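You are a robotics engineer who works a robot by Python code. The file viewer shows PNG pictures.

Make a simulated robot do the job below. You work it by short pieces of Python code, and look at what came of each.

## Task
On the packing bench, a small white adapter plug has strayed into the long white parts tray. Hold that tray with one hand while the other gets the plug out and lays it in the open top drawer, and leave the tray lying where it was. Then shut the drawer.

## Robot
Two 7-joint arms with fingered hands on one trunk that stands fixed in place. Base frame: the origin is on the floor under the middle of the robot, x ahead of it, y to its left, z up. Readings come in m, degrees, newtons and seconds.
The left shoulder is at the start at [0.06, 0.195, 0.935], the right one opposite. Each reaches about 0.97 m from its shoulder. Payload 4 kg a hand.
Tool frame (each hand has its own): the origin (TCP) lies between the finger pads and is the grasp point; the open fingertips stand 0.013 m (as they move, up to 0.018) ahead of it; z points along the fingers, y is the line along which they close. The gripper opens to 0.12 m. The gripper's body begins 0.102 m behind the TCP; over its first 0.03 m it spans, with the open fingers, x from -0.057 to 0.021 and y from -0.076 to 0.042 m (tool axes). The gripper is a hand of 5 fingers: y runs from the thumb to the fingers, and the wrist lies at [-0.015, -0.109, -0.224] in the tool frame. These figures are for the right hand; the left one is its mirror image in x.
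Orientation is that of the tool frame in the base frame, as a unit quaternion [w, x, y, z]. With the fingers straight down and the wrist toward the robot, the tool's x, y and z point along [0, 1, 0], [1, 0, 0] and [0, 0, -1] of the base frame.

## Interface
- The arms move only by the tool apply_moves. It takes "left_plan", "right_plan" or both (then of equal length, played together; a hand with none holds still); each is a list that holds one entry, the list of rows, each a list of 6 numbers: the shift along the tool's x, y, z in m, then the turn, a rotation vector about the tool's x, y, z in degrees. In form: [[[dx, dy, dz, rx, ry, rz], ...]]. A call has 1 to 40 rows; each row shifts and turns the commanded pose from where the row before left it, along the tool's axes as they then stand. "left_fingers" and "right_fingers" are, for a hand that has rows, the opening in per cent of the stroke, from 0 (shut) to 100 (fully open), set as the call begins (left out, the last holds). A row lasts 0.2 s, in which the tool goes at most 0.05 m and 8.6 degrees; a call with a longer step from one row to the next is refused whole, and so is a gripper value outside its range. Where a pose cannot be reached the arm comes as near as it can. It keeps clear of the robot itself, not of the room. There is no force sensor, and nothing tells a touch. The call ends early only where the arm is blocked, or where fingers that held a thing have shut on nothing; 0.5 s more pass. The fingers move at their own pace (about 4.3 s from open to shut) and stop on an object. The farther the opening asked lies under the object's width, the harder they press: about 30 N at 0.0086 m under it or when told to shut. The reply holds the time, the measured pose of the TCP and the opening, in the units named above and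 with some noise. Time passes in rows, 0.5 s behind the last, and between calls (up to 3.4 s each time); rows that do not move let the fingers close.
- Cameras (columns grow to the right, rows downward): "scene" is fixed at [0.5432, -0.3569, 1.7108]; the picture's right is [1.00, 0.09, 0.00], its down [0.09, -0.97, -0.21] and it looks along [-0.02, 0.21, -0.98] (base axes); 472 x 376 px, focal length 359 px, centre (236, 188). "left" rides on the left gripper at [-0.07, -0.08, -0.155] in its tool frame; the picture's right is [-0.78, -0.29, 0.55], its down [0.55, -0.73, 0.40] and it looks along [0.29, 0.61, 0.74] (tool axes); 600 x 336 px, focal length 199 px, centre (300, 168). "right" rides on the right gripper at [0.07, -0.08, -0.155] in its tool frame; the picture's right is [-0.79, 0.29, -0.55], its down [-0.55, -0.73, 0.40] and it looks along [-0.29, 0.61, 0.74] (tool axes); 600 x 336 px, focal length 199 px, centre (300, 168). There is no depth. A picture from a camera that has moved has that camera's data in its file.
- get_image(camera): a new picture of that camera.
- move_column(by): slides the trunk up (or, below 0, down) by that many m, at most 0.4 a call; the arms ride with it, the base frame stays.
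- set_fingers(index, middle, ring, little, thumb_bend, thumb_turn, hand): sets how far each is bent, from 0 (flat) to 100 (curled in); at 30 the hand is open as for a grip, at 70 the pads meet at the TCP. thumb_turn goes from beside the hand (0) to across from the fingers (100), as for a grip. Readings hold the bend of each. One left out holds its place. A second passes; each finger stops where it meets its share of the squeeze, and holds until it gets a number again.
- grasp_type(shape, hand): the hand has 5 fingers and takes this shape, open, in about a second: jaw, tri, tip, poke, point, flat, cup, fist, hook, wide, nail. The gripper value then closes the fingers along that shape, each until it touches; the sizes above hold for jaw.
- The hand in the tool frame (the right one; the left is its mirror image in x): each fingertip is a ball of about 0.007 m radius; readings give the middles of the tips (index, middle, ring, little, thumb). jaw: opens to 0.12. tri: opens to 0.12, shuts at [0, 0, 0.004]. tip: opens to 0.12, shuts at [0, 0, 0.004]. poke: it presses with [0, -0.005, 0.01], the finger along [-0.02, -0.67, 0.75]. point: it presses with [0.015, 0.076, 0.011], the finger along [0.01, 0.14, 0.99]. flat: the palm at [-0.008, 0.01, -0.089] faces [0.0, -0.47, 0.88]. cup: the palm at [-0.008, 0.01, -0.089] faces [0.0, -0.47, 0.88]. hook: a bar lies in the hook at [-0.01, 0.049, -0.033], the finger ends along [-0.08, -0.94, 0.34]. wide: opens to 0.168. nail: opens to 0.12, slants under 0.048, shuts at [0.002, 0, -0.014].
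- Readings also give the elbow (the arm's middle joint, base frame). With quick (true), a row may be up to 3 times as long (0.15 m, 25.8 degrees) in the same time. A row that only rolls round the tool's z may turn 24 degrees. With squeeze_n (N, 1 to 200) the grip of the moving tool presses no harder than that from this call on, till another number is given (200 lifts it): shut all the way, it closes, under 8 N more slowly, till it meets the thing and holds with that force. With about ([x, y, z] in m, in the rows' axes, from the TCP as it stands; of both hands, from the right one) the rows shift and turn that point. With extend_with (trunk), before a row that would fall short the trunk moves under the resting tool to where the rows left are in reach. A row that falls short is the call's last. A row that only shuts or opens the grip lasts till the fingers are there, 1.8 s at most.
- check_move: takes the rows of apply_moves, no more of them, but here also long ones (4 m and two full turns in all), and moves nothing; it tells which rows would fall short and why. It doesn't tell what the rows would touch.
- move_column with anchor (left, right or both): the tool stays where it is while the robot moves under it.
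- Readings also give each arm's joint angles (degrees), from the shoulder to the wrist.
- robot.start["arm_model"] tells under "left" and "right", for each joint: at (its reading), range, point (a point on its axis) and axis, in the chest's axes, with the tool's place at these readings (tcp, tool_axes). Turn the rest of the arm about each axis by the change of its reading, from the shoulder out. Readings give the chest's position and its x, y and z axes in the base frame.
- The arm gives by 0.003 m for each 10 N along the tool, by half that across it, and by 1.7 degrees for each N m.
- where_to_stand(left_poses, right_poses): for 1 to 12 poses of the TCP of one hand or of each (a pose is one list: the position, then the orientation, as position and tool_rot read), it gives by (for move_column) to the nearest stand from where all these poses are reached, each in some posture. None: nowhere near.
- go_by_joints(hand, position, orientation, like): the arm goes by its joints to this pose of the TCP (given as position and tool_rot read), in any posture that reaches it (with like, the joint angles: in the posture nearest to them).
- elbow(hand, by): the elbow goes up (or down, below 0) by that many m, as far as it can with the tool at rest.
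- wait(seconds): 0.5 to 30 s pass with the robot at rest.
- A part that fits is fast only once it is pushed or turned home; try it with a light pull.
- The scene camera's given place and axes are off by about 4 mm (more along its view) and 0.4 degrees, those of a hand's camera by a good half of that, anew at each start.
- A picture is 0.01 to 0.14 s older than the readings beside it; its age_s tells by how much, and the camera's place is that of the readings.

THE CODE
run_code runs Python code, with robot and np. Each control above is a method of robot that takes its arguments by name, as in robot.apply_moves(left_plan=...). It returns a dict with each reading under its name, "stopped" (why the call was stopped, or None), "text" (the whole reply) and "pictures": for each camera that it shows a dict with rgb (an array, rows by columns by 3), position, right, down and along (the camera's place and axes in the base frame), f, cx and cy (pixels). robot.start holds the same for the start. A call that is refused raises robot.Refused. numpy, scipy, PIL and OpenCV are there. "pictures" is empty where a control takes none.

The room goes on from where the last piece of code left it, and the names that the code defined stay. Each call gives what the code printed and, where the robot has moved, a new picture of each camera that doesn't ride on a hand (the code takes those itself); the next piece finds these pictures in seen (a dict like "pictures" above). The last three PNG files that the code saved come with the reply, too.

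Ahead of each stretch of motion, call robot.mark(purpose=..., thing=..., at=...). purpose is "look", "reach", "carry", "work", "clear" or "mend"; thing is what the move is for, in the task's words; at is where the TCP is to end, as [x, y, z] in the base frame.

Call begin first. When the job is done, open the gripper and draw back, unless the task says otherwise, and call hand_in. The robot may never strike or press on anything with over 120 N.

Request:
begin()

```text
The code runs in /workdir/runs/start0.
time: 0.0
left_position: [0.634, 0.0437, 0.9888]
left_tool_rot: [-0.001, 0.708, 0.707, -0.001]
left_gripper_width: 0.1195
left_shape: jaw
left_bend: [30.0, 30.0, 30.0, 30.0, 30.0, 97.0]
left_fingertips: [[-0.0054, 0.067, 0.0042], [0.0109, 0.0666, 0.0056], [0.0279, 0.0676, 0.0], [0.0435, 0.0685, -0.0182], [-0.0003, -0.0671, 0.0018]]
left_joint angles: [-31.4, 21.2, -1.3, 98.4, -48.8, 45.2, 54.5]
left_elbow: [0.198, 0.2252, 1.2582]
right_position: [0.4229, -0.3856, 1.072]
right_tool_rot: [-0.001, 0.707, 0.707, -0.001]
right_gripper_width: 0.1199
right_shape: jaw
right_bend: [30.0, 30.0, 30.0, 30.0, 30.0, 97.0]
right_fingertips: [[0.006, 0.0668, 0.0044], [-0.0107, 0.0674, 0.005], [-0.0276, 0.0685, 0.0003], [-0.0435, 0.069, -0.0185], [-0.0005, -0.0668, 0.0023]]
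right_joint angles: [19.5, -21.6, 12.2, 108.5, -9.1, 53.2, -10.5]
right_elbow: [-0.0258, -0.2764, 1.2683]
trunk travel left (down, up): [-0.357, 0.233]
chest position: [0.001, 0.0001, 0.9358]
chest axes: [[1.0, 0.0002, -0.0012], [-0.0002, 1.0, 0.0006], [0.0012, -0.0006, 1.0]]
at 0 s; pictures: scene
```

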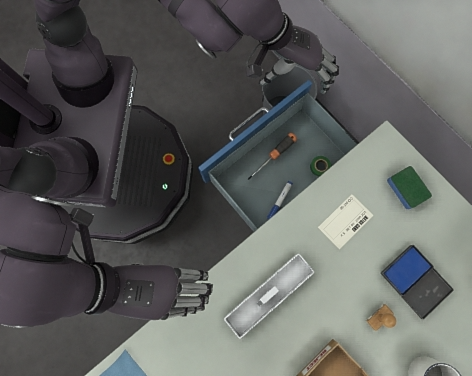

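```python
from PIL import Image
import json
print(robot.start.keys())
print(robot.start['arm_model'])
P={}
for c in ['scene','left','right']:
    r=robot.get_image(camera=c)
    p=r['pictures'][c]; P[c]=p
    print(c,{k:v for k,v in p.items() if k!='rgb'})
    im=Image.fromarray(p['rgb']); s=3 if c=='scene' else 2
    im.resize((im.width*s,im.height*s),Image.LANCZOS).save(c+'.png')
```

```text
dict_keys(['stopped', 'text', 'time', 'left_position', 'left_tool_rot', 'left_gripper_width', 'left_shape', 'left_bend', 'left_fingertips', 'left_joint angles', 'left_elbow', 'right_position', 'right_tool_rot', 'right_gripper_width', 'right_shape', 'right_bend', 'right_fingertips', 'right_joint angles', 'right_elbow', 'trunk travel left (down, up)', 'chest position', 'chest axes', 'pictures', 'arm_model'])
{'left': {'at': [-31.42, 21.23, -1.27, 98.37, -48.78, 45.17, 54.49], 'range': [[-129.0, 129.0], [-84.0, 118.0], [-147.0, 147.0], [2.0, 147.0], [-164.0, 164.0], [-115.0, 115.0], [-172.0, 172.0]], 'point': [[0.0591, 0.1381, -0.1558], [0.0589, 0.1952, 0.0002], [0.0915, 0.2103, 0.0996], [0.1978, 0.2244, 0.3249], [0.299, 0.1612, 0.3234], [0.5224, 0.06, 0.2798], [0.5646, 0.06, 0.224]], 'axis': [[-0.0011, 0.3435, 0.9392], [0.5216, 0.8015, -0.2925], [-0.308, -0.1429, -0.9406], [0.5038, 0.8142, -0.2887], [-0.7537, 0.5776, 0.3137], [0.6495, 0.5812, 0.4903], [-0.6029, 0.0007, 0.7979]], 'slides': [False, False, False, False, False, False, False], 'tcp': [0.6313, 0.0448, 0.0563], 'tool_axes': [[0.0001, 1.0, -0.0008], [1.0, -0.0001, 0.0013], [0.0013, -0.0008, -1.0]]}, 'right': {'at': [19.52, -21.6, 12.21, 108.53, -9.11, 53.2, -10.47], 'range': [[-129.0, 129.0], [-84.0, 118.0], [-147.0, 147.0], [2.0, 147.0], [-164.0, 164.0], [-115.0, 115.0], [-172.0, 172.0]], 'point': [[0.0591, -0.1372, -0.1557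], [0.0589, -0.194, 0.0005], [0.0221, -0.2155, 0.0972], [-0.0288, -0.2738, 0.3344], [0.0819, -0.3001, 0.3703], [0.3105, -0.3989, 0.3625], [0.3527, -0.3989, 0.3066]], 'axis': [[0.0011, 0.3423, -0.9396], [0.3338, 0.8856, 0.323], [-0.348, -0.2027, 0.9153], [0.141, 0.9539, 0.2648], [0.9894, -0.1453, -0.0033], [0.1448, 0.9835, 0.1089], [0.6027, -0.0004, -0.798]], 'slides': [False, False, False, False, False, False, False], 'tcp': [0.4193, -0.384, 0.1389], 'tool_axes': [[-0.0002, 1.0, -0.0007], [1.0, 0.0002, 0.0011], [0.0011, -0.0007, -1.0]]}}
scene {'position': array([ 0.5432, -0.3569,  1.7108]), 'right': array([0.9961, 0.0882, 0.    ]), 'down': array([ 0.0863, -0.9745, -0.2071]), 'along': array([-0.0183,  0.2063, -0.9783]), 'f': 358.6, 'cx': 236.0, 'cy': 188.0, 'age_s': 0.046}
left {'position': array([ 0.5542, -0.0261,  1.1434]), 'right': array([-0.2929, -0.7845, -0.5466]), 'down': array([-0.7351,  0.5504, -0.3959]), 'along': array([ 0.6115,  0.286 , -0.7379]), 'f': 199.1, 'cx': 300.0, 'cy': 168.0, 'age_s': 0.031}
right {'position': array([ 0.3423, -0.3155,  1.227 ]), 'right': array([ 0.2918, -0.7853,  0.546 ]), 'down': array([-0.7343, -0.5497, -0.3982]), 'along': array([ 0.6129, -0.2848, -0.7371]), 'f': 199.1, 'cx': 300.0, 'cy': 168.0, 'age_s': 0.02}
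at 0 s; pictures: scene.png, left.png, right.png
```

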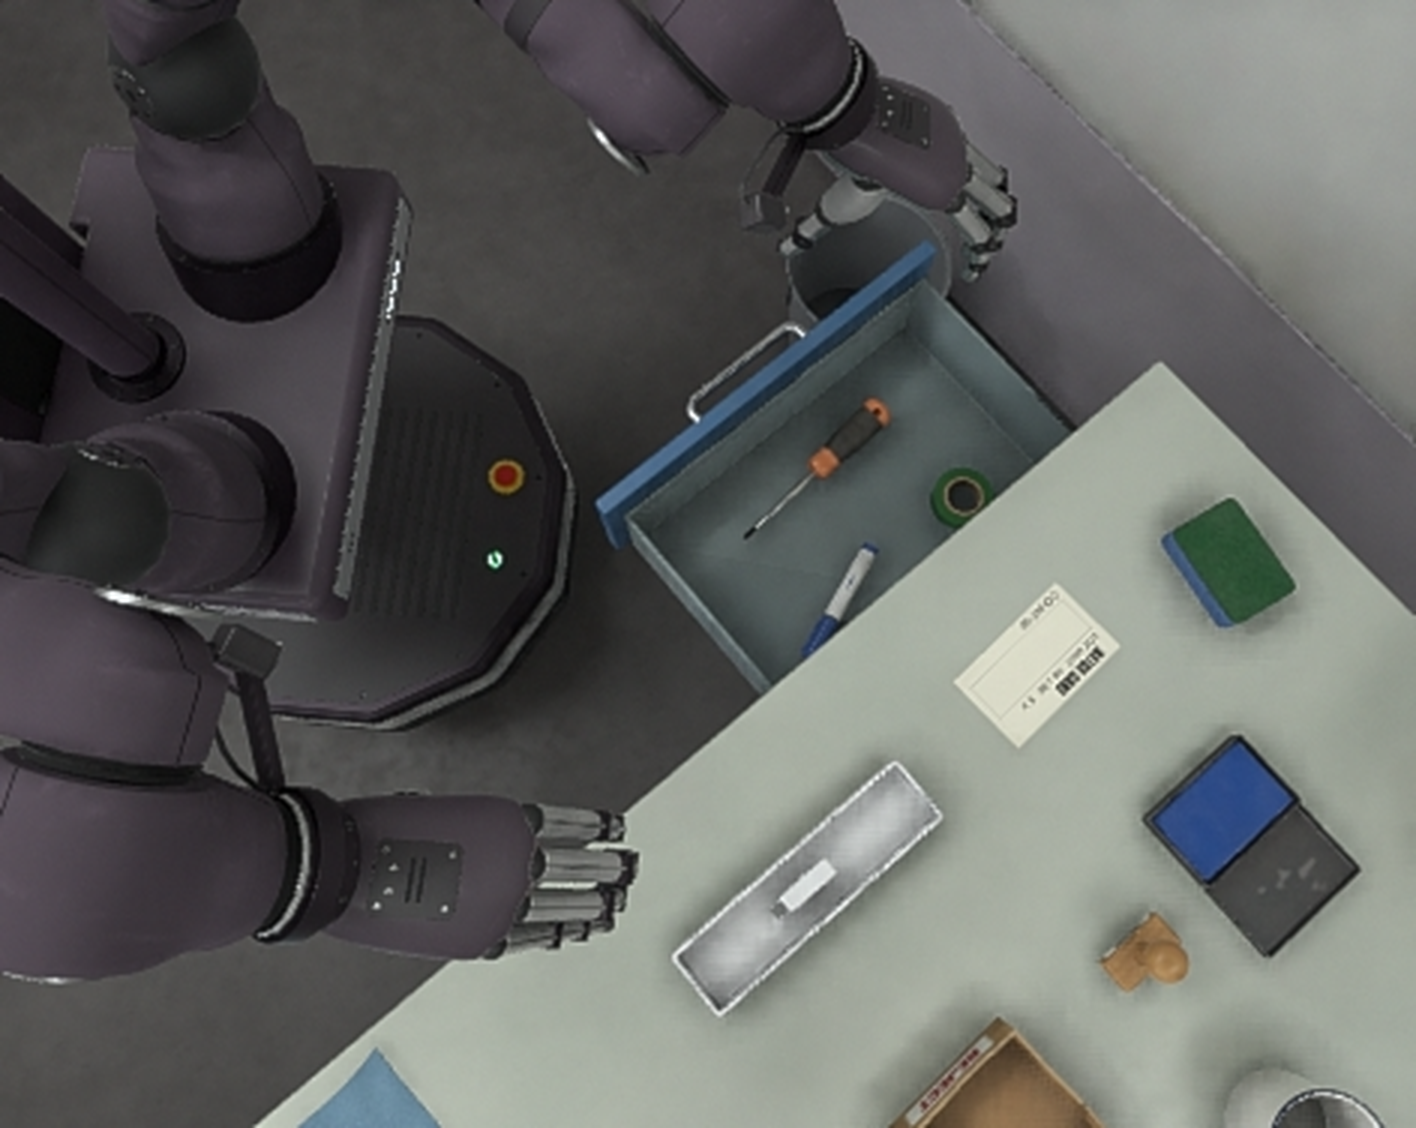

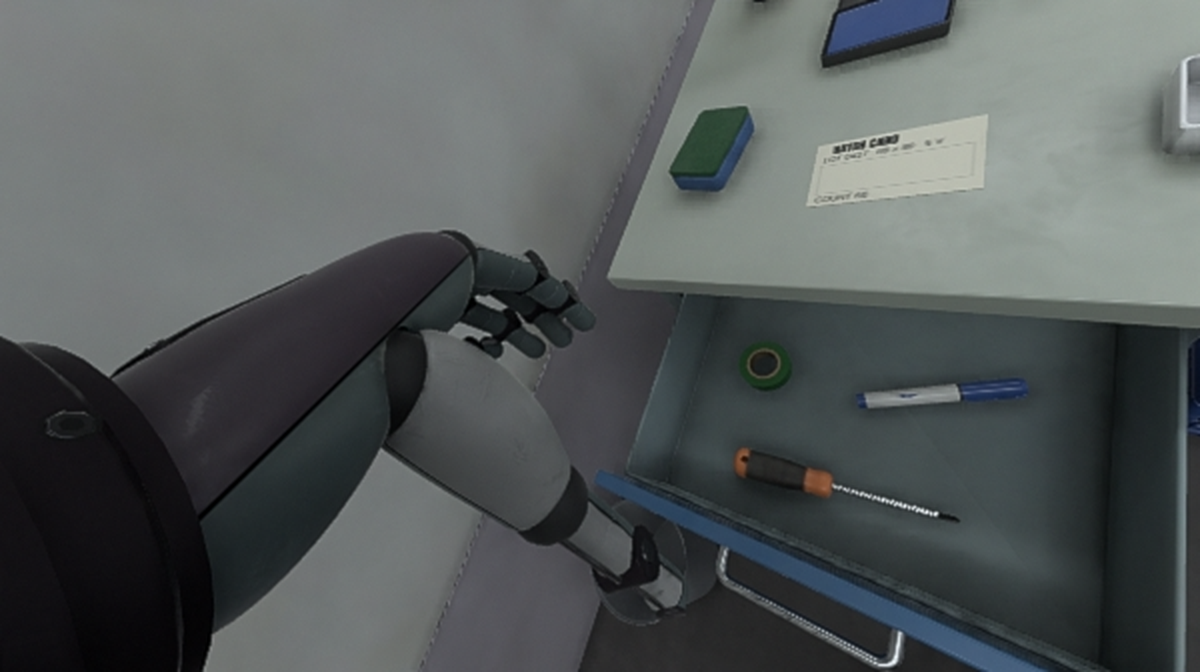

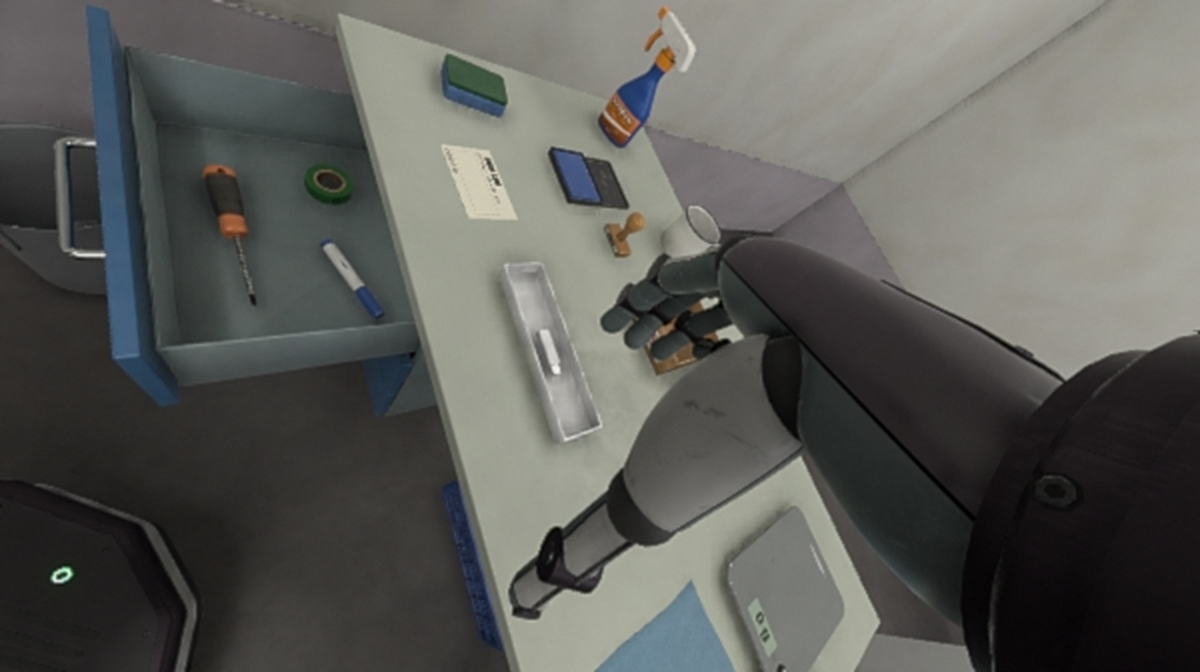

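```python
from PIL import ImageDraw
def avg(c,n=6):
    a=[]
    for i in range(n):
        p=robot.get_image(camera=c)['pictures'][c]; a.append(p['rgb'].astype(float))
    p=dict(p); p['rgb']=np.mean(a,0).round().astype(np.uint8); return p
def crop(p,x0,y0,x1,y1,s,name,grid=10,pts=None):
    im=Image.fromarray(p['rgb']).crop((x0,y0,x1,y1)).resize(((x1-x0)*s,(y1-y0)*s),Image.BICUBIC)
    d=ImageDraw.Draw(im)
    if grid:
        for x in range((x0//grid+1)*grid,x1,grid):
            d.line([((x-x0)*s,0),((x-x0)*s,8)],fill='red'); d.text(((x-x0)*s+2,8),str(x),fill='red')
        for y in range((y0//grid+1)*grid,y1,grid):
            d.line([(0,(y-y0)*s),(8,(y-y0)*s)],fill='red'); d.text((10,(y-y0)*s-4),str(y),fill='red')
    if pts is not None:
        for X in pts:
            u,v=proj(p,X); u=(u-x0)*s; v=(v-y0)*s
            d.ellipse([u-3,v-3,u+3,v+3],outline='red')
    im.save(name)
def ray(p,u,v):
    d=np.array(p['along'])+np.array(p['right'])*(u-p['cx'])/p['f']+np.array(p['down'])*(v-p['cy'])/p['f']
    return np.array(p['position']),d/np.linalg.norm(d)
def proj(p,X):
    d=np.array(X)-p['position']; z=d@p['along']
    return np.array([p['cx']+p['f']*(d@p['right'])/z,p['cy']+p['f']*(d@p['down'])/z])
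def onz(p,u,v,z):
    o,d=ray(p,u,v); return o+d*(z-o[2])/d[2]
def tri(*obs):
    A=np.zeros((3,3));b=np.zeros(3);R=[]
    for p,u,v in obs:
        o,d=ray(p,u,v);M=np.eye(3)-np.outer(d,d);A+=M;b+=M@o;R.append((o,M))
    X=np.linalg.solve(A,b)
    return X.round(4),[round(float(np.linalg.norm(M@(X-o))),4) for o,M in R]
P0={c:avg(c) for c in ['scene','left','right']}
crop(P0['scene'],215,245,325,345,10,'a.png')
crop(P0['right'],235,120,325,230,10,'b.png')
crop(P0['left'],540,10,600,90,10,'c.png')
```

```text
at 0 s; pictures: a.png, b.png, c.png
```

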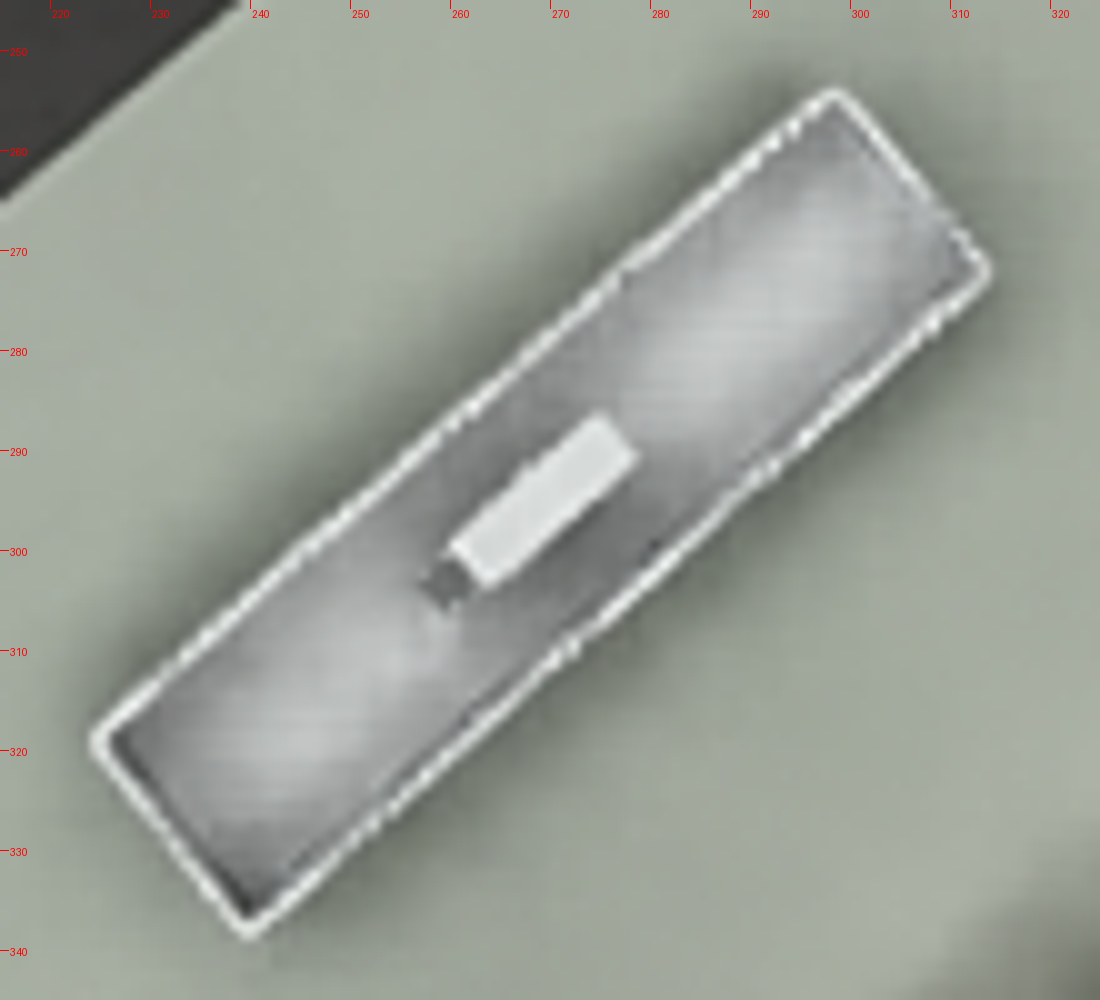

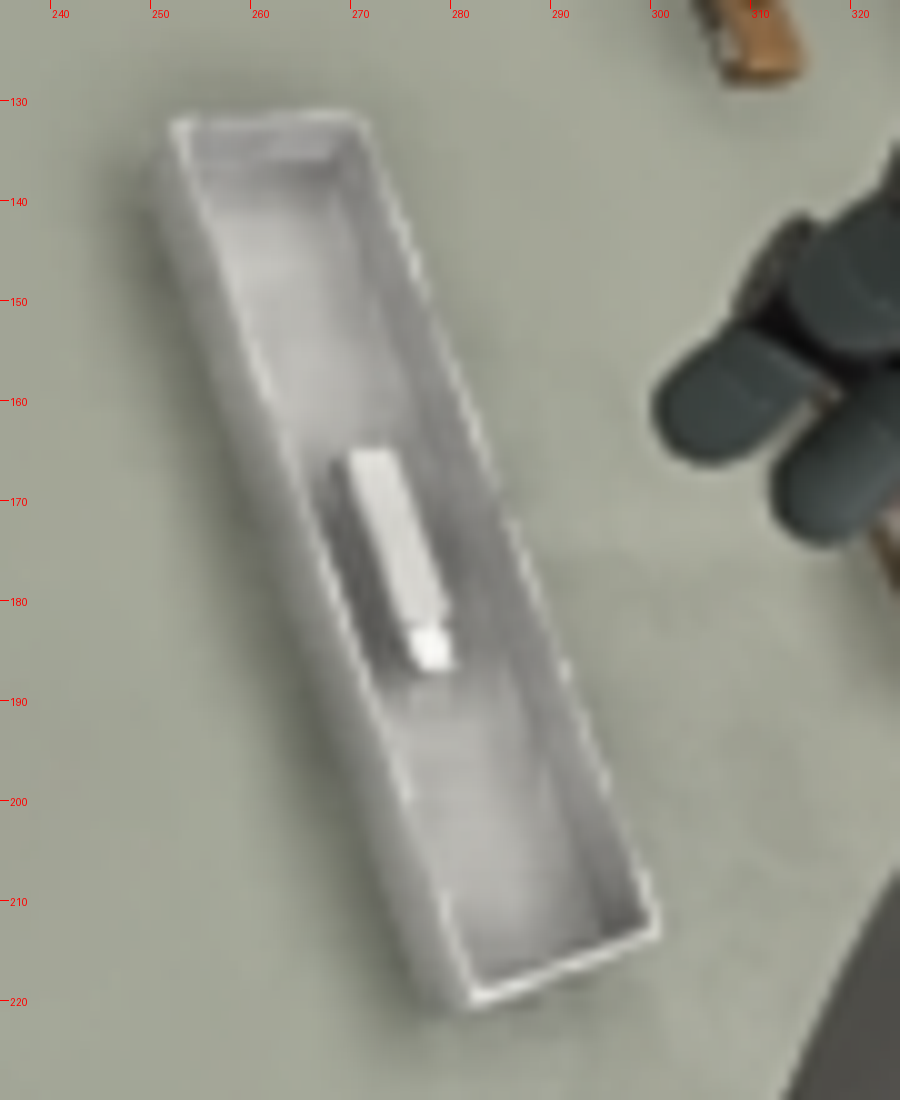

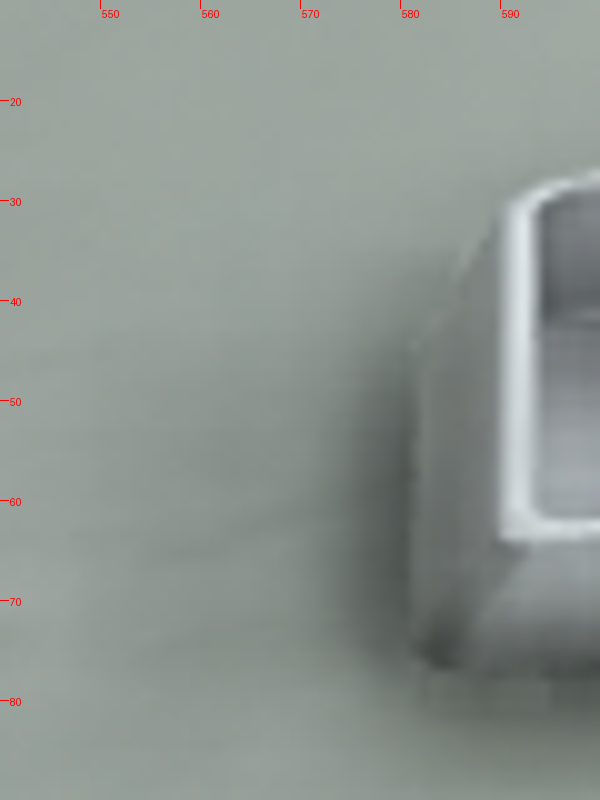

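```python
S,L,R_=P0['scene'],P0['left'],P0['right']
np.set_printoptions(suppress=True,precision=4,linewidth=150)
# rim centres
print('A near-left',tri((S,298.5,254.2),(R_,253,132.5),(L,591.7,62.8)),tri((S,298.5,254.2),(R_,253,132.5)))
print('B far-left',tri((S,313.6,272),(R_,270.7,131.5),(L,591.7,30.3)),tri((S,313.6,272),(R_,270.7,131.5)))
print('C far-right',tri((S,239.7,338.2),(R_,300.5,213)))
print('D near-right',tri((S,224.6,319),(R_,282.2,220)))
print('plug',tri((S,275,286),(R_,269.8,165)),tri((S,278.8,290.5),(R_,274,164.8)),tri((S,259.7,299.5),(R_,275.3,182.5)),tri((S,263.7,304),(R_,280,181.5)))
crop(S,310,185,385,260,12,'a.png')
crop(R_,210,60,270,120,14,'b.png')
crop(L,395,45,505,115,9,'c.png')
```

```text
A near-left (array([ 0.6969, -0.3177,  0.8083]), [0.0027, 0.0016, 0.0013]) (array([ 0.6948, -0.3181,  0.8116]), [0.0019, 0.0019])
B far-left (array([ 0.7362, -0.3562,  0.809 ]), [0.0037, 0.0027, 0.0013]) (array([ 0.7337, -0.3565,  0.813 ]), [0.003, 0.003])
C far-right (array([ 0.568 , -0.5253,  0.8091]), [0.002, 0.002])
D near-right (array([ 0.5282, -0.4862,  0.8066]), [0.0017, 0.0017])
plug (array([ 0.6432, -0.3992,  0.8039]), [0.0019, 0.0019]) (array([ 0.6535, -0.4093,  0.801 ]), [0.0018, 0.0018]) (array([ 0.6088, -0.4339,  0.8012]), [0.0024, 0.0024]) (array([ 0.6192, -0.4438,  0.8013]), [0.002, 0.002])
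at 0 s; pictures: a.png, b.png, c.png
```

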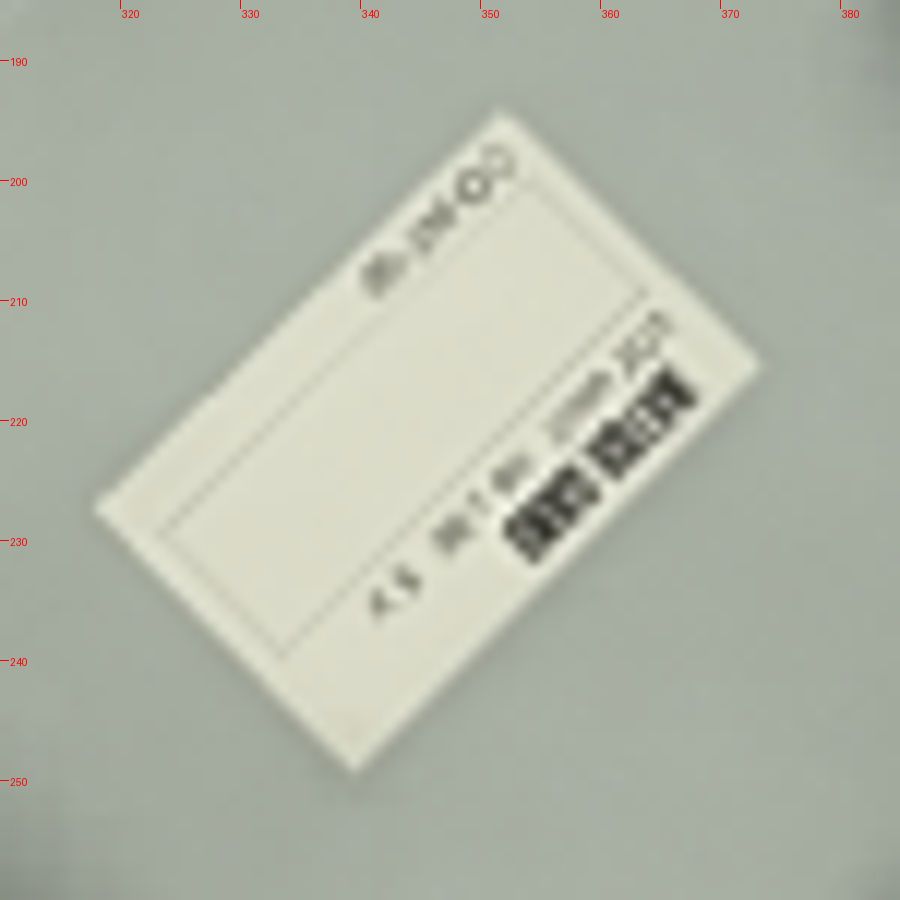

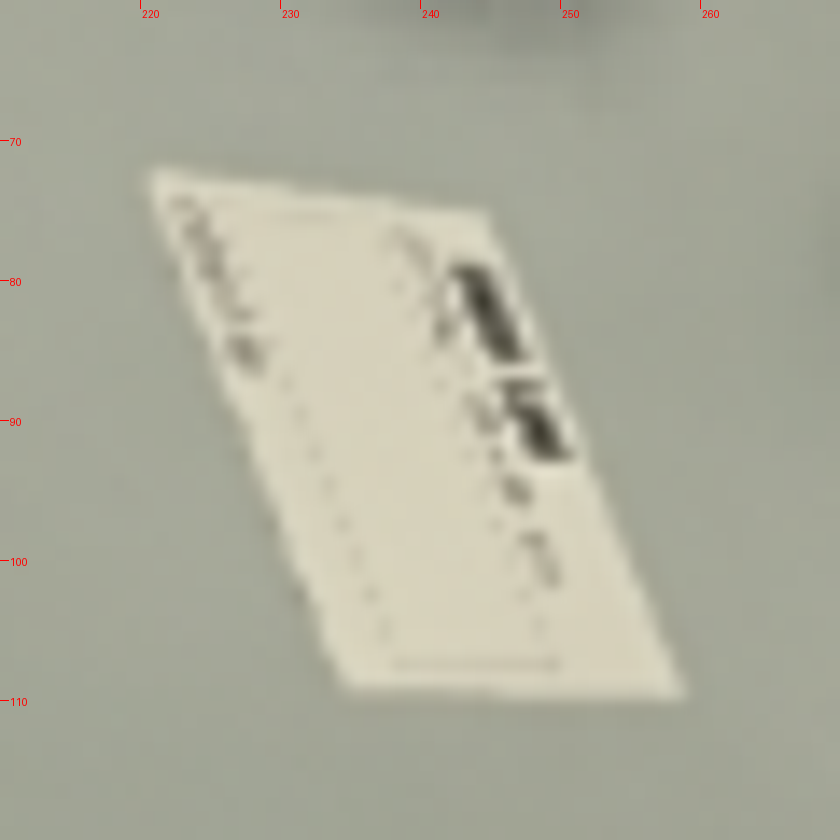

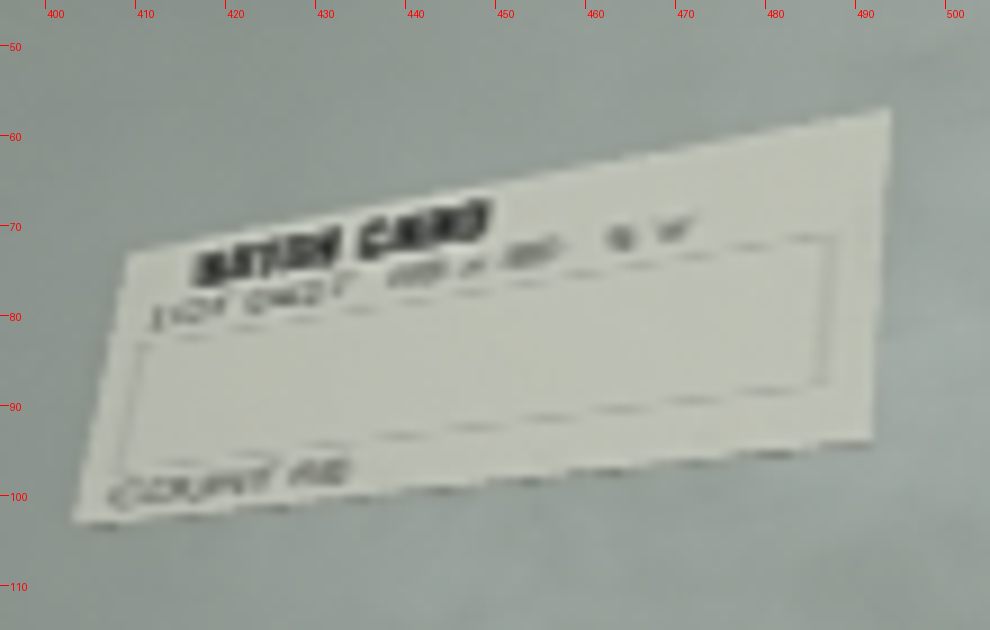

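```python
card=[((351.8,193.8),(220.4,72),(403,103.2)),((373.7,215.5),(244.6,75.1),(409,73)),((339.5,249.7),(259.2,110),(494.3,56.8)),((317.5,227.3),(234.5,109.2),(492,94))]
for s,r,l in card:
    print(tri((S,*s),(R_,*r),(L,*l)),tri((S,*s),(R_,*r)),tri((L,*l),(R_,*r)))
crop(S,190,70,400,240,6,'a.png',grid=20)
crop(R_,15,0,225,215,5,'b.png',grid=20)
crop(L,285,125,600,336,4,'c.png',grid=20)
```

```text
(array([ 0.8321, -0.1473,  0.7866]), [0.0037, 0.0015, 0.0024]) (array([ 0.8286, -0.1494,  0.7904]), [0.0021, 0.0021]) (array([ 0.8338, -0.1456,  0.7862]), [0.0004, 0.0004])
(array([ 0.8902, -0.1987,  0.7858]), [0.0045, 0.0025, 0.0024]) (array([ 0.8868, -0.2003,  0.789 ]), [0.0032, 0.0032]) (array([ 0.8905, -0.1965,  0.7868]), [0.0006, 0.0006])
(array([ 0.8043, -0.2956,  0.7848]), [0.0032, 0.002, 0.0015]) (array([ 0.8019, -0.2962,  0.7876]), [0.0024, 0.0024]) (array([ 0.8045, -0.2938,  0.7858]), [0.0004, 0.0004])
(array([ 0.7458, -0.243 ,  0.7862]), [0.0038, 0.0025, 0.0015]) (array([ 0.7431, -0.2441,  0.7905]), [0.0028, 0.0028]) (array([ 0.7457, -0.2408,  0.7877]), [0.0001, 0.0001])
at 0 s; pictures: a.png, b.png, c.png
```

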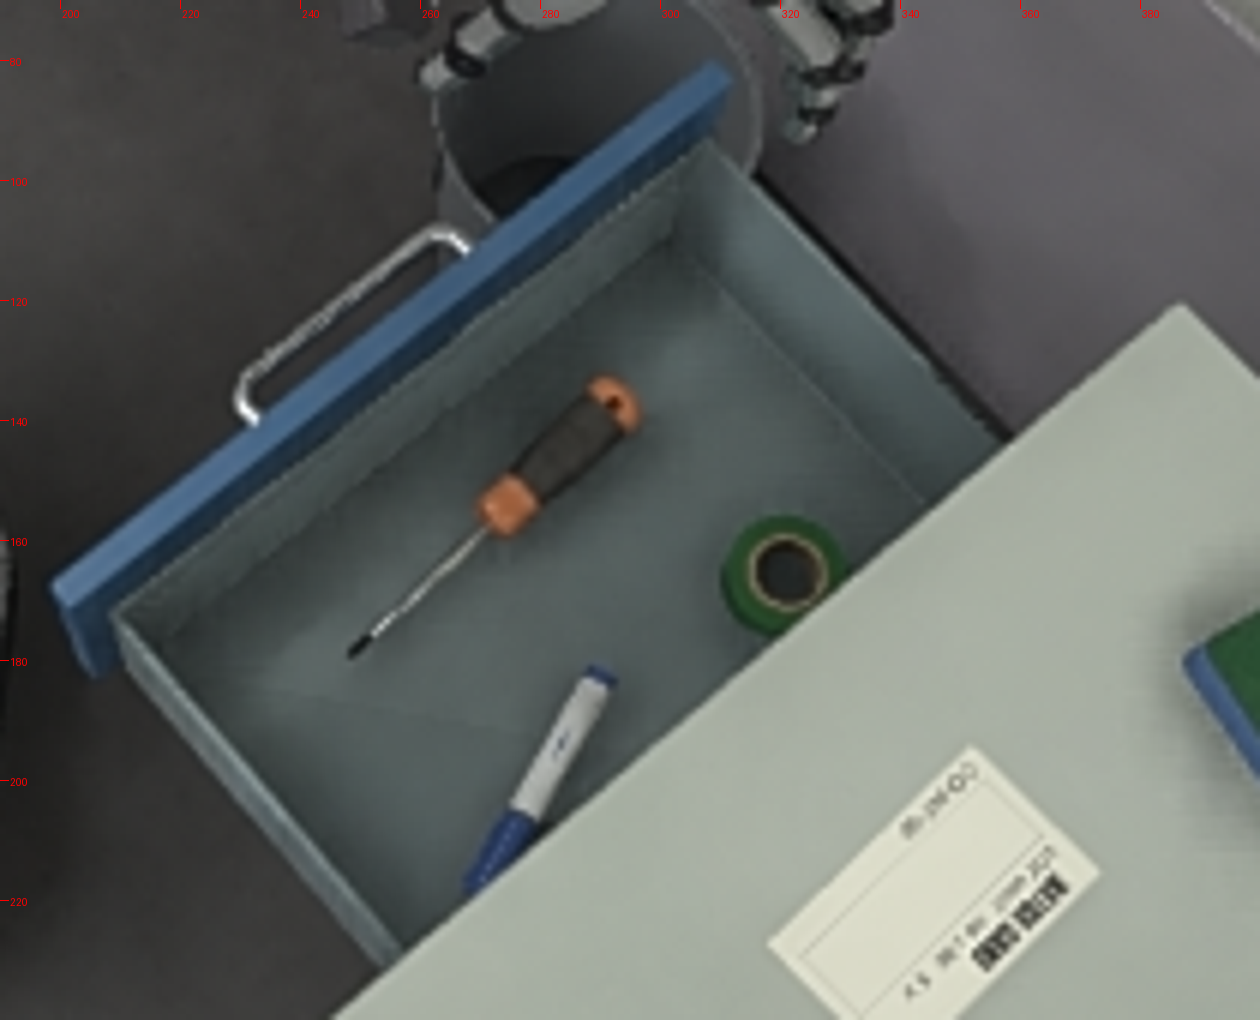

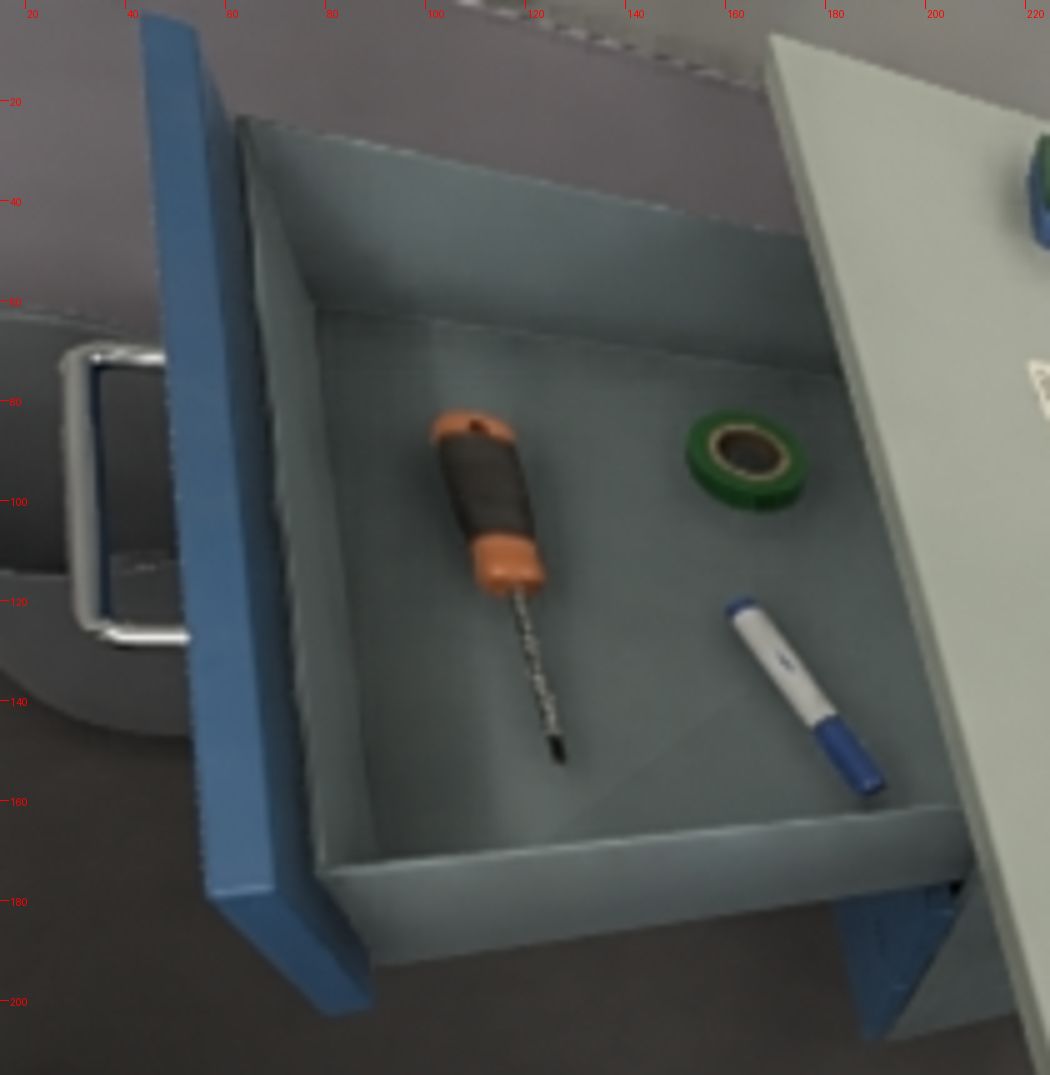

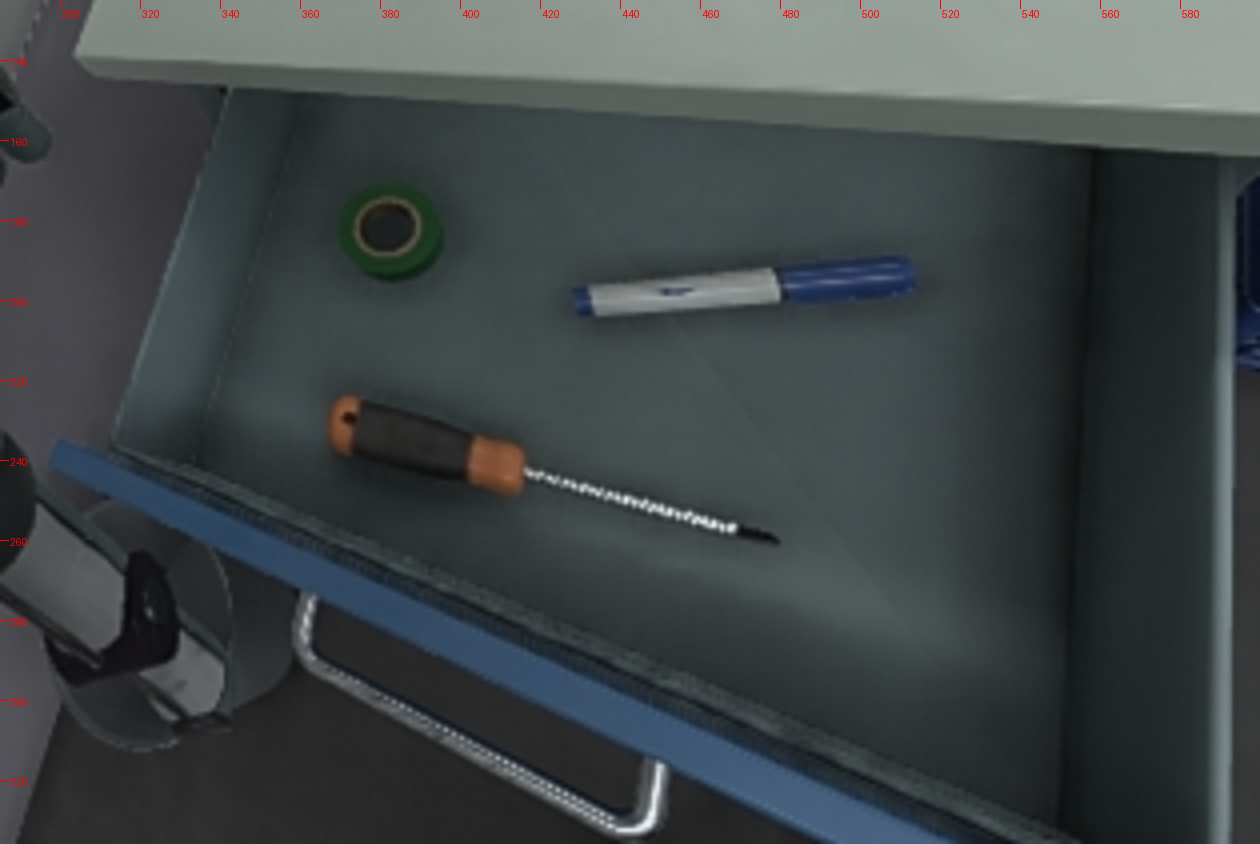

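```python
fs=lambda x,y:(S,190+x/6,70+y/6)
fr=lambda x,y:(R_,15+x/5,y/5)
fl=lambda x,y:(L,285+x/4,125+y/4)
feat={
'bench corner':[fs(1181,301),fr(771,33),fl(75,56)],
'front top left outer':[fs(715,60),fr(140,13),fl(50,468)],
'front top left inner':[fs(733,78),fr(196,28),fl(58,438)],
'front top right outer':[fs(51,587),fr(208,895)],
'front top right inner':[fs(68,606),fr(272,890)],
'front bottom right inner':[fs(97,682),fr(375,1008)],
'box top left':[fs(706,140),fr(238,116),fl(112,445)],
'box top right':[fs(113,615),fr(320,874)],
'floor left':[fs(672,240),fr(316,306),fl(198,465)],
'screwdriver tip':[fs(350,657),fr(560,763),fl(779,540)],
'screwdriver hole':[fs(614,403),fr(477,426),fl(349,417)],
'tape':[fs(787,571),fr(748,451),fl(387,226)],
'pen end':[fs(601,672),fr(738,604),fl(577,301)],
'pen cap':[fr(872,788),fl(912,274)],
'handle l':[fs(440,234),fr(78,358),fl(303,655)],
'handle r':[fs(241,392),fr(92,630),fl(640,828)],
}
F={}
for k,v in feat.items():
    F[k]=tri(*v)[0]; print(k,tri(*v))
from scipy.optimize import least_squares
from scipy.spatial.transform import Rotation as Rot
def adj(p,x):
    q=dict(p); Rm=Rot.from_rotvec(x[3:6]).as_matrix()
    q['position']=np.array(p['position'])+x[:3]
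    for k in ['right','down','along']: q[k]=Rm@np.array(p[k])
    return q
obs=[v for k,v in feat.items() if k not in('floor left','handle l','handle r')]
ncard0=len(obs)
obs+=[[(S,*s),(R_,*r),(L,*l)] for s,r,l in card]
rim=[[(S,298.5,254.2),(R_,253,132.5),(L,591.7,62.8)],[(S,313.6,272),(R_,270.7,131.5),(L,591.7,30.3)],[(S,239.7,338.2),(R_,300.5,213)],[(S,224.6,319),(R_,282.2,220)]]
obs+=rim
X0=np.array([tri(*o)[0] for o in obs])
def res(x):
    cams={id(S):adj(S,x[:6]),id(R_):adj(R_,x[6:12]),id(L):adj(L,x[12:18])}
    X=x[18:].reshape(-1,3); r=[]
    for o,Xi in zip(obs,X):
        for p,u,v in o: r+=list((proj(cams[id(p)],Xi)-[u,v])/0.4)
    r+=list(x[:3]/0.004)+list(x[3:6]/np.radians(0.3))
    for i in (6,12): r+=list(x[i:i+3]/0.002)+list(x[i+3:i+6]/np.radians(0.2))
    zc=np.r_[X[ncard0:ncard0+4,2],X[0,2]]; r+=list((zc-zc.mean())/0.0005)
    zc=X[-4:,2]; r+=list((zc-zc.mean())/0.0003)
    return r
sol=least_squares(res,np.r_[np.zeros(18),X0.ravel()])
cal=sol.x[:18]; print(sol.cost,cal.reshape(3,6)); X=sol.x[18:].reshape(-1,3); print(X)
S2,R2,L2=adj(S,cal[:6]),adj(R_,cal[6:12]),adj(L,cal[12:18])
print('plug',[tri((S2,*a),(R2,*b)) for a,b in [((275,286),(269.8,165)),((278.8,290.5),(274,164.8)),((259.7,299.5),(275.3,182.5)),((263.7,304),(280,181.5)),((258.3,305),(278.3,187))]])
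```

```text
bench corner (array([0.9232, 0.0699, 0.7846]), [0.0045, 0.0014, 0.0032])
front top left outer (array([0.7093, 0.1956, 0.7457]), [0.0063, 0.002, 0.0044])
front top left inner (array([0.7202, 0.1851, 0.7461]), [0.0048, 0.0013, 0.0041])
front top right outer (array([ 0.4154, -0.1049,  0.7544]), [0.0033, 0.0033])
front top right inner (array([ 0.4246, -0.1135,  0.7523]), [0.0022, 0.0022])
front bottom right inner (array([ 0.4256, -0.1144,  0.6017]), [0.0032, 0.0032])
box top left (array([0.712 , 0.1668, 0.7197]), [0.0066, 0.0029, 0.004])
box top right (array([ 0.442 , -0.1072,  0.7219]), [0.0034, 0.0034])
floor left (array([0.7138, 0.1628, 0.6099]), [0.0069, 0.0035, 0.0035])
screwdriver tip (array([ 0.558 , -0.0903,  0.6135]), [0.0045, 0.0033, 0.0016])
screwdriver hole (array([0.6857, 0.0524, 0.6413]), [0.0052, 0.0028, 0.0026])
tape (array([ 0.7828, -0.0273,  0.6282]), [0.0049, 0.0031, 0.0021])
pen end (array([ 0.6903, -0.0882,  0.6199]), [0.0046, 0.0032, 0.0016])
pen cap (array([ 0.6315, -0.2089,  0.6238]), [0.0002, 0.0002])
handle l (array([0.5848, 0.1216, 0.685 ]), [0.0074, 0.0032, 0.0044])
handle r (array([0.4902, 0.0244, 0.6874]), [0.0056, 0.0038, 0.002])
12.433578990066778 [[ 0.0021  0.0007  0.0021  0.0054  0.0025  0.0024]
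 [ 0.      0.0007 -0.0005  0.0009 -0.0023 -0.0001]
 [-0.0006 -0.0008 -0.0001 -0.0011 -0.     -0.0011]]
[[ 0.9194  0.0696  0.7905]
 [ 0.7085  0.1973  0.748 ]
 [ 0.7201  0.1869  0.7475]
 [ 0.4152 -0.0999  0.7521]
 [ 0.4249 -0.1096  0.751 ]
 [ 0.4257 -0.1105  0.6032]
 [ 0.7104  0.1675  0.724 ]
 [ 0.442  -0.1025  0.7207]
 [ 0.5565 -0.0894  0.6235]
 [ 0.6834  0.0521  0.6494]
 [ 0.779  -0.0269  0.6374]
 [ 0.6876 -0.0872  0.6295]
 [ 0.63   -0.2085  0.6295]
 [ 0.8295 -0.1456  0.7909]
 [ 0.8868 -0.1966  0.7908]
 [ 0.8009 -0.2923  0.7906]
 [ 0.7434 -0.2405  0.7908]
 [ 0.6951 -0.3145  0.813 ]
 [ 0.734  -0.3528  0.813 ]
 [ 0.5674 -0.5207  0.813 ]
 [ 0.5273 -0.4813  0.813 ]]
plug [(array([ 0.6425, -0.3954,  0.8072]), [0.0003, 0.0003]), (array([ 0.6527, -0.4054,  0.8043]), [0.0005, 0.0005]), (array([ 0.608 , -0.4299,  0.805 ]), [0.0003, 0.0003]), (array([ 0.6184, -0.4397,  0.805 ]), [0.0001, 0.0001]), (array([ 0.606 , -0.4438,  0.7979]), [0.0, 0.0])]
at 0 s; pictures: none, as the robot has not moved
```

```python
U=np.array([1,1,0])/np.sqrt(2); V=np.array([1,-1,0])/np.sqrt(2); Z=np.array([0,0,1.])
def q2R(q): return Rot.from_quat([q[1],q[2],q[3],q[0]]).as_matrix()
def R2q(M):
    x,y,z,w=Rot.from_matrix(M).as_quat(); return [float(w),float(x),float(y),float(z)]
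def ori(yaw,tilt=0,roll=0):
    # tool y at heading yaw, z down; tilt>0 leans the fingers toward +y (away from the wrist)
    y=np.array([np.cos(np.radians(yaw)),np.sin(np.radians(yaw)),0]); z=-Z; x=np.cross(y,z)
    M=np.c_[x,y,z]
    return M@Rot.from_rotvec([-np.radians(tilt),0,0]).as_matrix()@Rot.from_rotvec([0,np.radians(roll),0]).as_matrix()
def pose(p,M): return [float(a) for a in p]+R2q(M)
print(ori(-45,10))
plug=np.array([0.6304,-0.4176,0.80])
for t in [0,4,8,12,16]:
    r=robot.where_to_stand(left_poses=[pose(plug+[0,0,0.005],ori(-45,t)),pose(plug+[0,0,0.06],ori(-45,t))])
    print(t,r['text'])
for yaw in [-45,-20,0,20,45]:
    r=robot.where_to_stand(right_poses=[pose(plug-0.105*U+[0,0,0.005],ori(yaw,0))])
    print('R',yaw,r['text'])
AM=robot.start['arm_model']
def fk(hand,q,chest=None):
    m=AM[hand]; T=np.eye(4); pts=[]
    for i in range(7):
        p=np.array(m['point'][i]); a=np.array(m['axis'][i]); a=a/np.linalg.norm(a)
        pts.append((T@np.r_[p,1])[:3])
        Rm=Rot.from_rotvec(a*np.radians(q[i]-m['at'][i])).as_matrix()
        Ti=np.eye(4); Ti[:3,:3]=Rm; Ti[:3,3]=p-Rm@p; T=T@Ti
    c=np.array(robot.start['chest position'] if chest is None else chest)
    return (T@np.r_[m['tcp'],1])[:3]+c, T[:3,:3]@np.array(m['tool_axes']).T, np.array(pts)+c
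for e in [2,10,20,30,50]:
    q=list(AM['left']['at']); q[3]=e; pts=fk('left',q)[2]; print(e,np.linalg.norm(pts[5]-pts[1]))
```

```text
[[ 0.7071  0.6964  0.1228]
 [ 0.7071 -0.6964 -0.1228]
 [ 0.      0.1736 -0.9848]]
0 by: None
4 by: None
8 by: None
12 by: 0.1
16 by: 0.1
R -45 by: 0.0
R -20 by: 0.0
R 0 by: 0.0
R 20 by: 0.0
R 45 by: 0.1
2 0.7111181665020223
10 0.7171450025762947
20 0.71978195938042
30 0.7169612777812028
50 0.6950756965676883
at 0 s; pictures: scene
```

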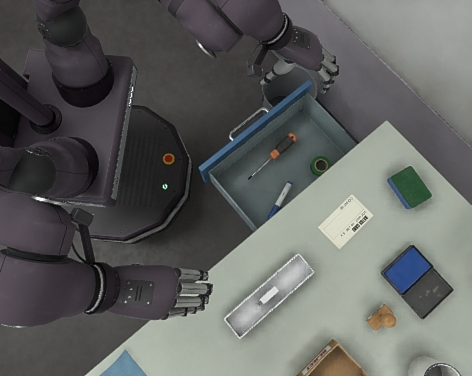

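```python
def row(p0,M0,p1,M1):
    return [float(a) for a in np.r_[M0.T@(np.array(p1)-p0),np.degrees(Rot.from_matrix(M0.T@M1).as_rotvec())]]
def rows(p0,M0,ps):
    out=[]
    for p,M in ps: out.append(row(p0,M0,p,M)); p0,M0=np.array(p),M
    return out
st=robot.get_image(camera='scene')
print(st['text'])
cmd={h:(np.array(robot.start[h+'_position']),q2R(robot.start[h+'_tool_rot'])) for h in ['left','right']}
for t in [0,3,5,7,9,11,13]:
    r=robot.check_move(left_plan=[rows(*cmd['left'],[(plug+[0,0,0.06]-0.04*V,ori(-45,t)),(plug+[0,0,0.005],ori(-45,t))])],
                       right_plan=[rows(*cmd['right'],[(plug-0.2*U+[0,0,0.06],ori(-20,0)),(plug-0.2*U+[0,0,0.06],ori(-20,0))])])
    print(t,r['text'])
```

```text
taken
0 left hand would fall short: row 2 (row 2: the arm is stretched; short by 0.021 m and 0.0 degrees; no clear posture reaches the last pose from here; it does with the tool turned by [0.0, -30.0, 0.0] degrees about the base axes; with extend_with the robot looks for a place from which the rows are in reach)
left fingertips at the last pose, as now bent (base frame): [[0.673, -0.469, 0.801], [0.685, -0.457, 0.801], [0.698, -0.445, 0.806], [0.709, -0.435, 0.824], [0.583, -0.37, 0.804]]
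right fingertips at the last pose, as now bent (base frame): [[0.552, -0.575, 0.856], [0.547, -0.591, 0.856], [0.542, -0.608, 0.861], [0.537, -0.622, 0.879], [0.424, -0.535, 0.859]]
3 every row is in reach
left fingertips at the last pose, as now bent (base frame): [[0.673, -0.469, 0.805], [0.685, -0.457, 0.805], [0.698, -0.445, 0.81], [0.709, -0.435, 0.828], [0.583, -0.37, 0.801]]
right fingertips at the last pose, as now bent (base frame): [[0.552, -0.575, 0.856], [0.547, -0.591, 0.856], [0.542, -0.608, 0.861], [0.537, -0.622, 0.879], [0.424, -0.535, 0.859]]
5 every row is in reach
left fingertips at the last pose, as now bent (base frame): [[0.673, -0.469, 0.807], [0.685, -0.457, 0.807], [0.698, -0.445, 0.812], [0.708, -0.434, 0.83], [0.583, -0.37, 0.798]]
right fingertips at the last pose, as now bent (base frame): [[0.552, -0.575, 0.856], [0.547, -0.591, 0.856], [0.542, -0.608, 0.861], [0.537, -0.622, 0.879], [0.424, -0.535, 0.859]]
7 every row is in reach
left fingertips at the last pose, as now bent (base frame): [[0.673, -0.469, 0.809], [0.685, -0.457, 0.81], [0.698, -0.445, 0.815], [0.707, -0.434, 0.833], [0.583, -0.37, 0.796]]
right fingertips at the last pose, as now bent (base frame): [[0.552, -0.575, 0.856], [0.547, -0.591, 0.856], [0.542, -0.608, 0.861], [0.537, -0.622, 0.879], [0.424, -0.535, 0.859]]
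9 every row is in reach
left fingertips at the last pose, as now bent (base frame): [[0.673, -0.469, 0.812], [0.685, -0.457, 0.812], [0.697, -0.445, 0.817], [0.707, -0.433, 0.835], [0.583, -0.371, 0.794]]
right fingertips at the last pose, as now bent (base frame): [[0.552, -0.575, 0.856], [0.547, -0.591, 0.856], [0.542, -0.608, 0.861], [0.537, -0.622, 0.879], [0.424, -0.535, 0.859]]
11 every row is in reach
left fingertips at the last pose, as now bent (base frame): [[0.673, -0.469, 0.814], [0.685, -0.457, 0.814], [0.697, -0.444, 0.819], [0.706, -0.432, 0.837], [0.584, -0.371, 0.791]]
right fingertips at the last pose, as now bent (base frame): [[0.552, -0.575, 0.856], [0.547, -0.591, 0.856], [0.542, -0.608, 0.861], [0.537, -0.622, 0.879], [0.424, -0.535, 0.859]]
13 every row is in reach
left fingertips at the last pose, as now bent (base frame): [[0.673, -0.468, 0.816], [0.685, -0.456, 0.817], [0.697, -0.444, 0.822], [0.705, -0.431, 0.839], [0.584, -0.371, 0.789]]
right fingertips at the last pose, as now bent (base frame): [[0.552, -0.575, 0.856], [0.547, -0.591, 0.856], [0.542, -0.608, 0.861], [0.537, -0.622, 0.879], [0.424, -0.535, 0.859]]
at 0 s; pictures: scene
```

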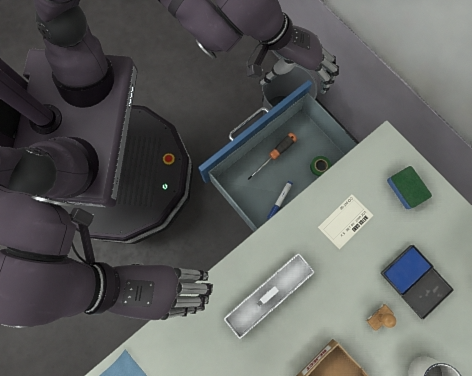

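```python
tc=np.array([0.631,-0.4173,0.79])
print(ori(-45,0,20)[:,2]@U)
for name,pr,Mr,lroll in [('cross20',tc-0.098*U+0.018*Z,ori(-45,0,20),0),('cross20',tc-0.098*U+0.018*Z,ori(-45,0,20),-10),('cross30',tc-0.098*U+0.018*Z,ori(-45,0,30),0),('cross30',tc-0.098*U+0.018*Z,ori(-45,0,30),-10),('cross40',tc-0.098*U+0.018*Z,ori(-45,0,40),0),('end',tc-0.118*U+0.018*Z,ori(45,0,0),0)]:
    r=robot.check_move(left_plan=[rows(*cmd['left'],[cmd['left'],(plug+[0,0,0.06]-0.02*V,ori(-45,7,lroll)),(plug+[0,0,0.005],ori(-45,7,lroll))])],
                       right_plan=[rows(*cmd['right'],[(pr+0.06*Z,Mr),(pr,Mr),(pr,Mr)])])
    print(name,lroll,r['text'].split('left fingertips')[0])
crop(P0['scene'],40,190,230,340,6,'a.png',grid=20)
crop(P0['scene'],220,0,360,110,8,'b.png',grid=20)
```

```text
0.3420201433256686
cross20 0 every row is in reach

cross20 -10 every row is in reach

cross30 0 every row is in reach

cross30 -10 every row is in reach

cross40 0 every row is in reach

end 0 every row is in reach
at 0 s; pictures: scene, a.png, b.png
```

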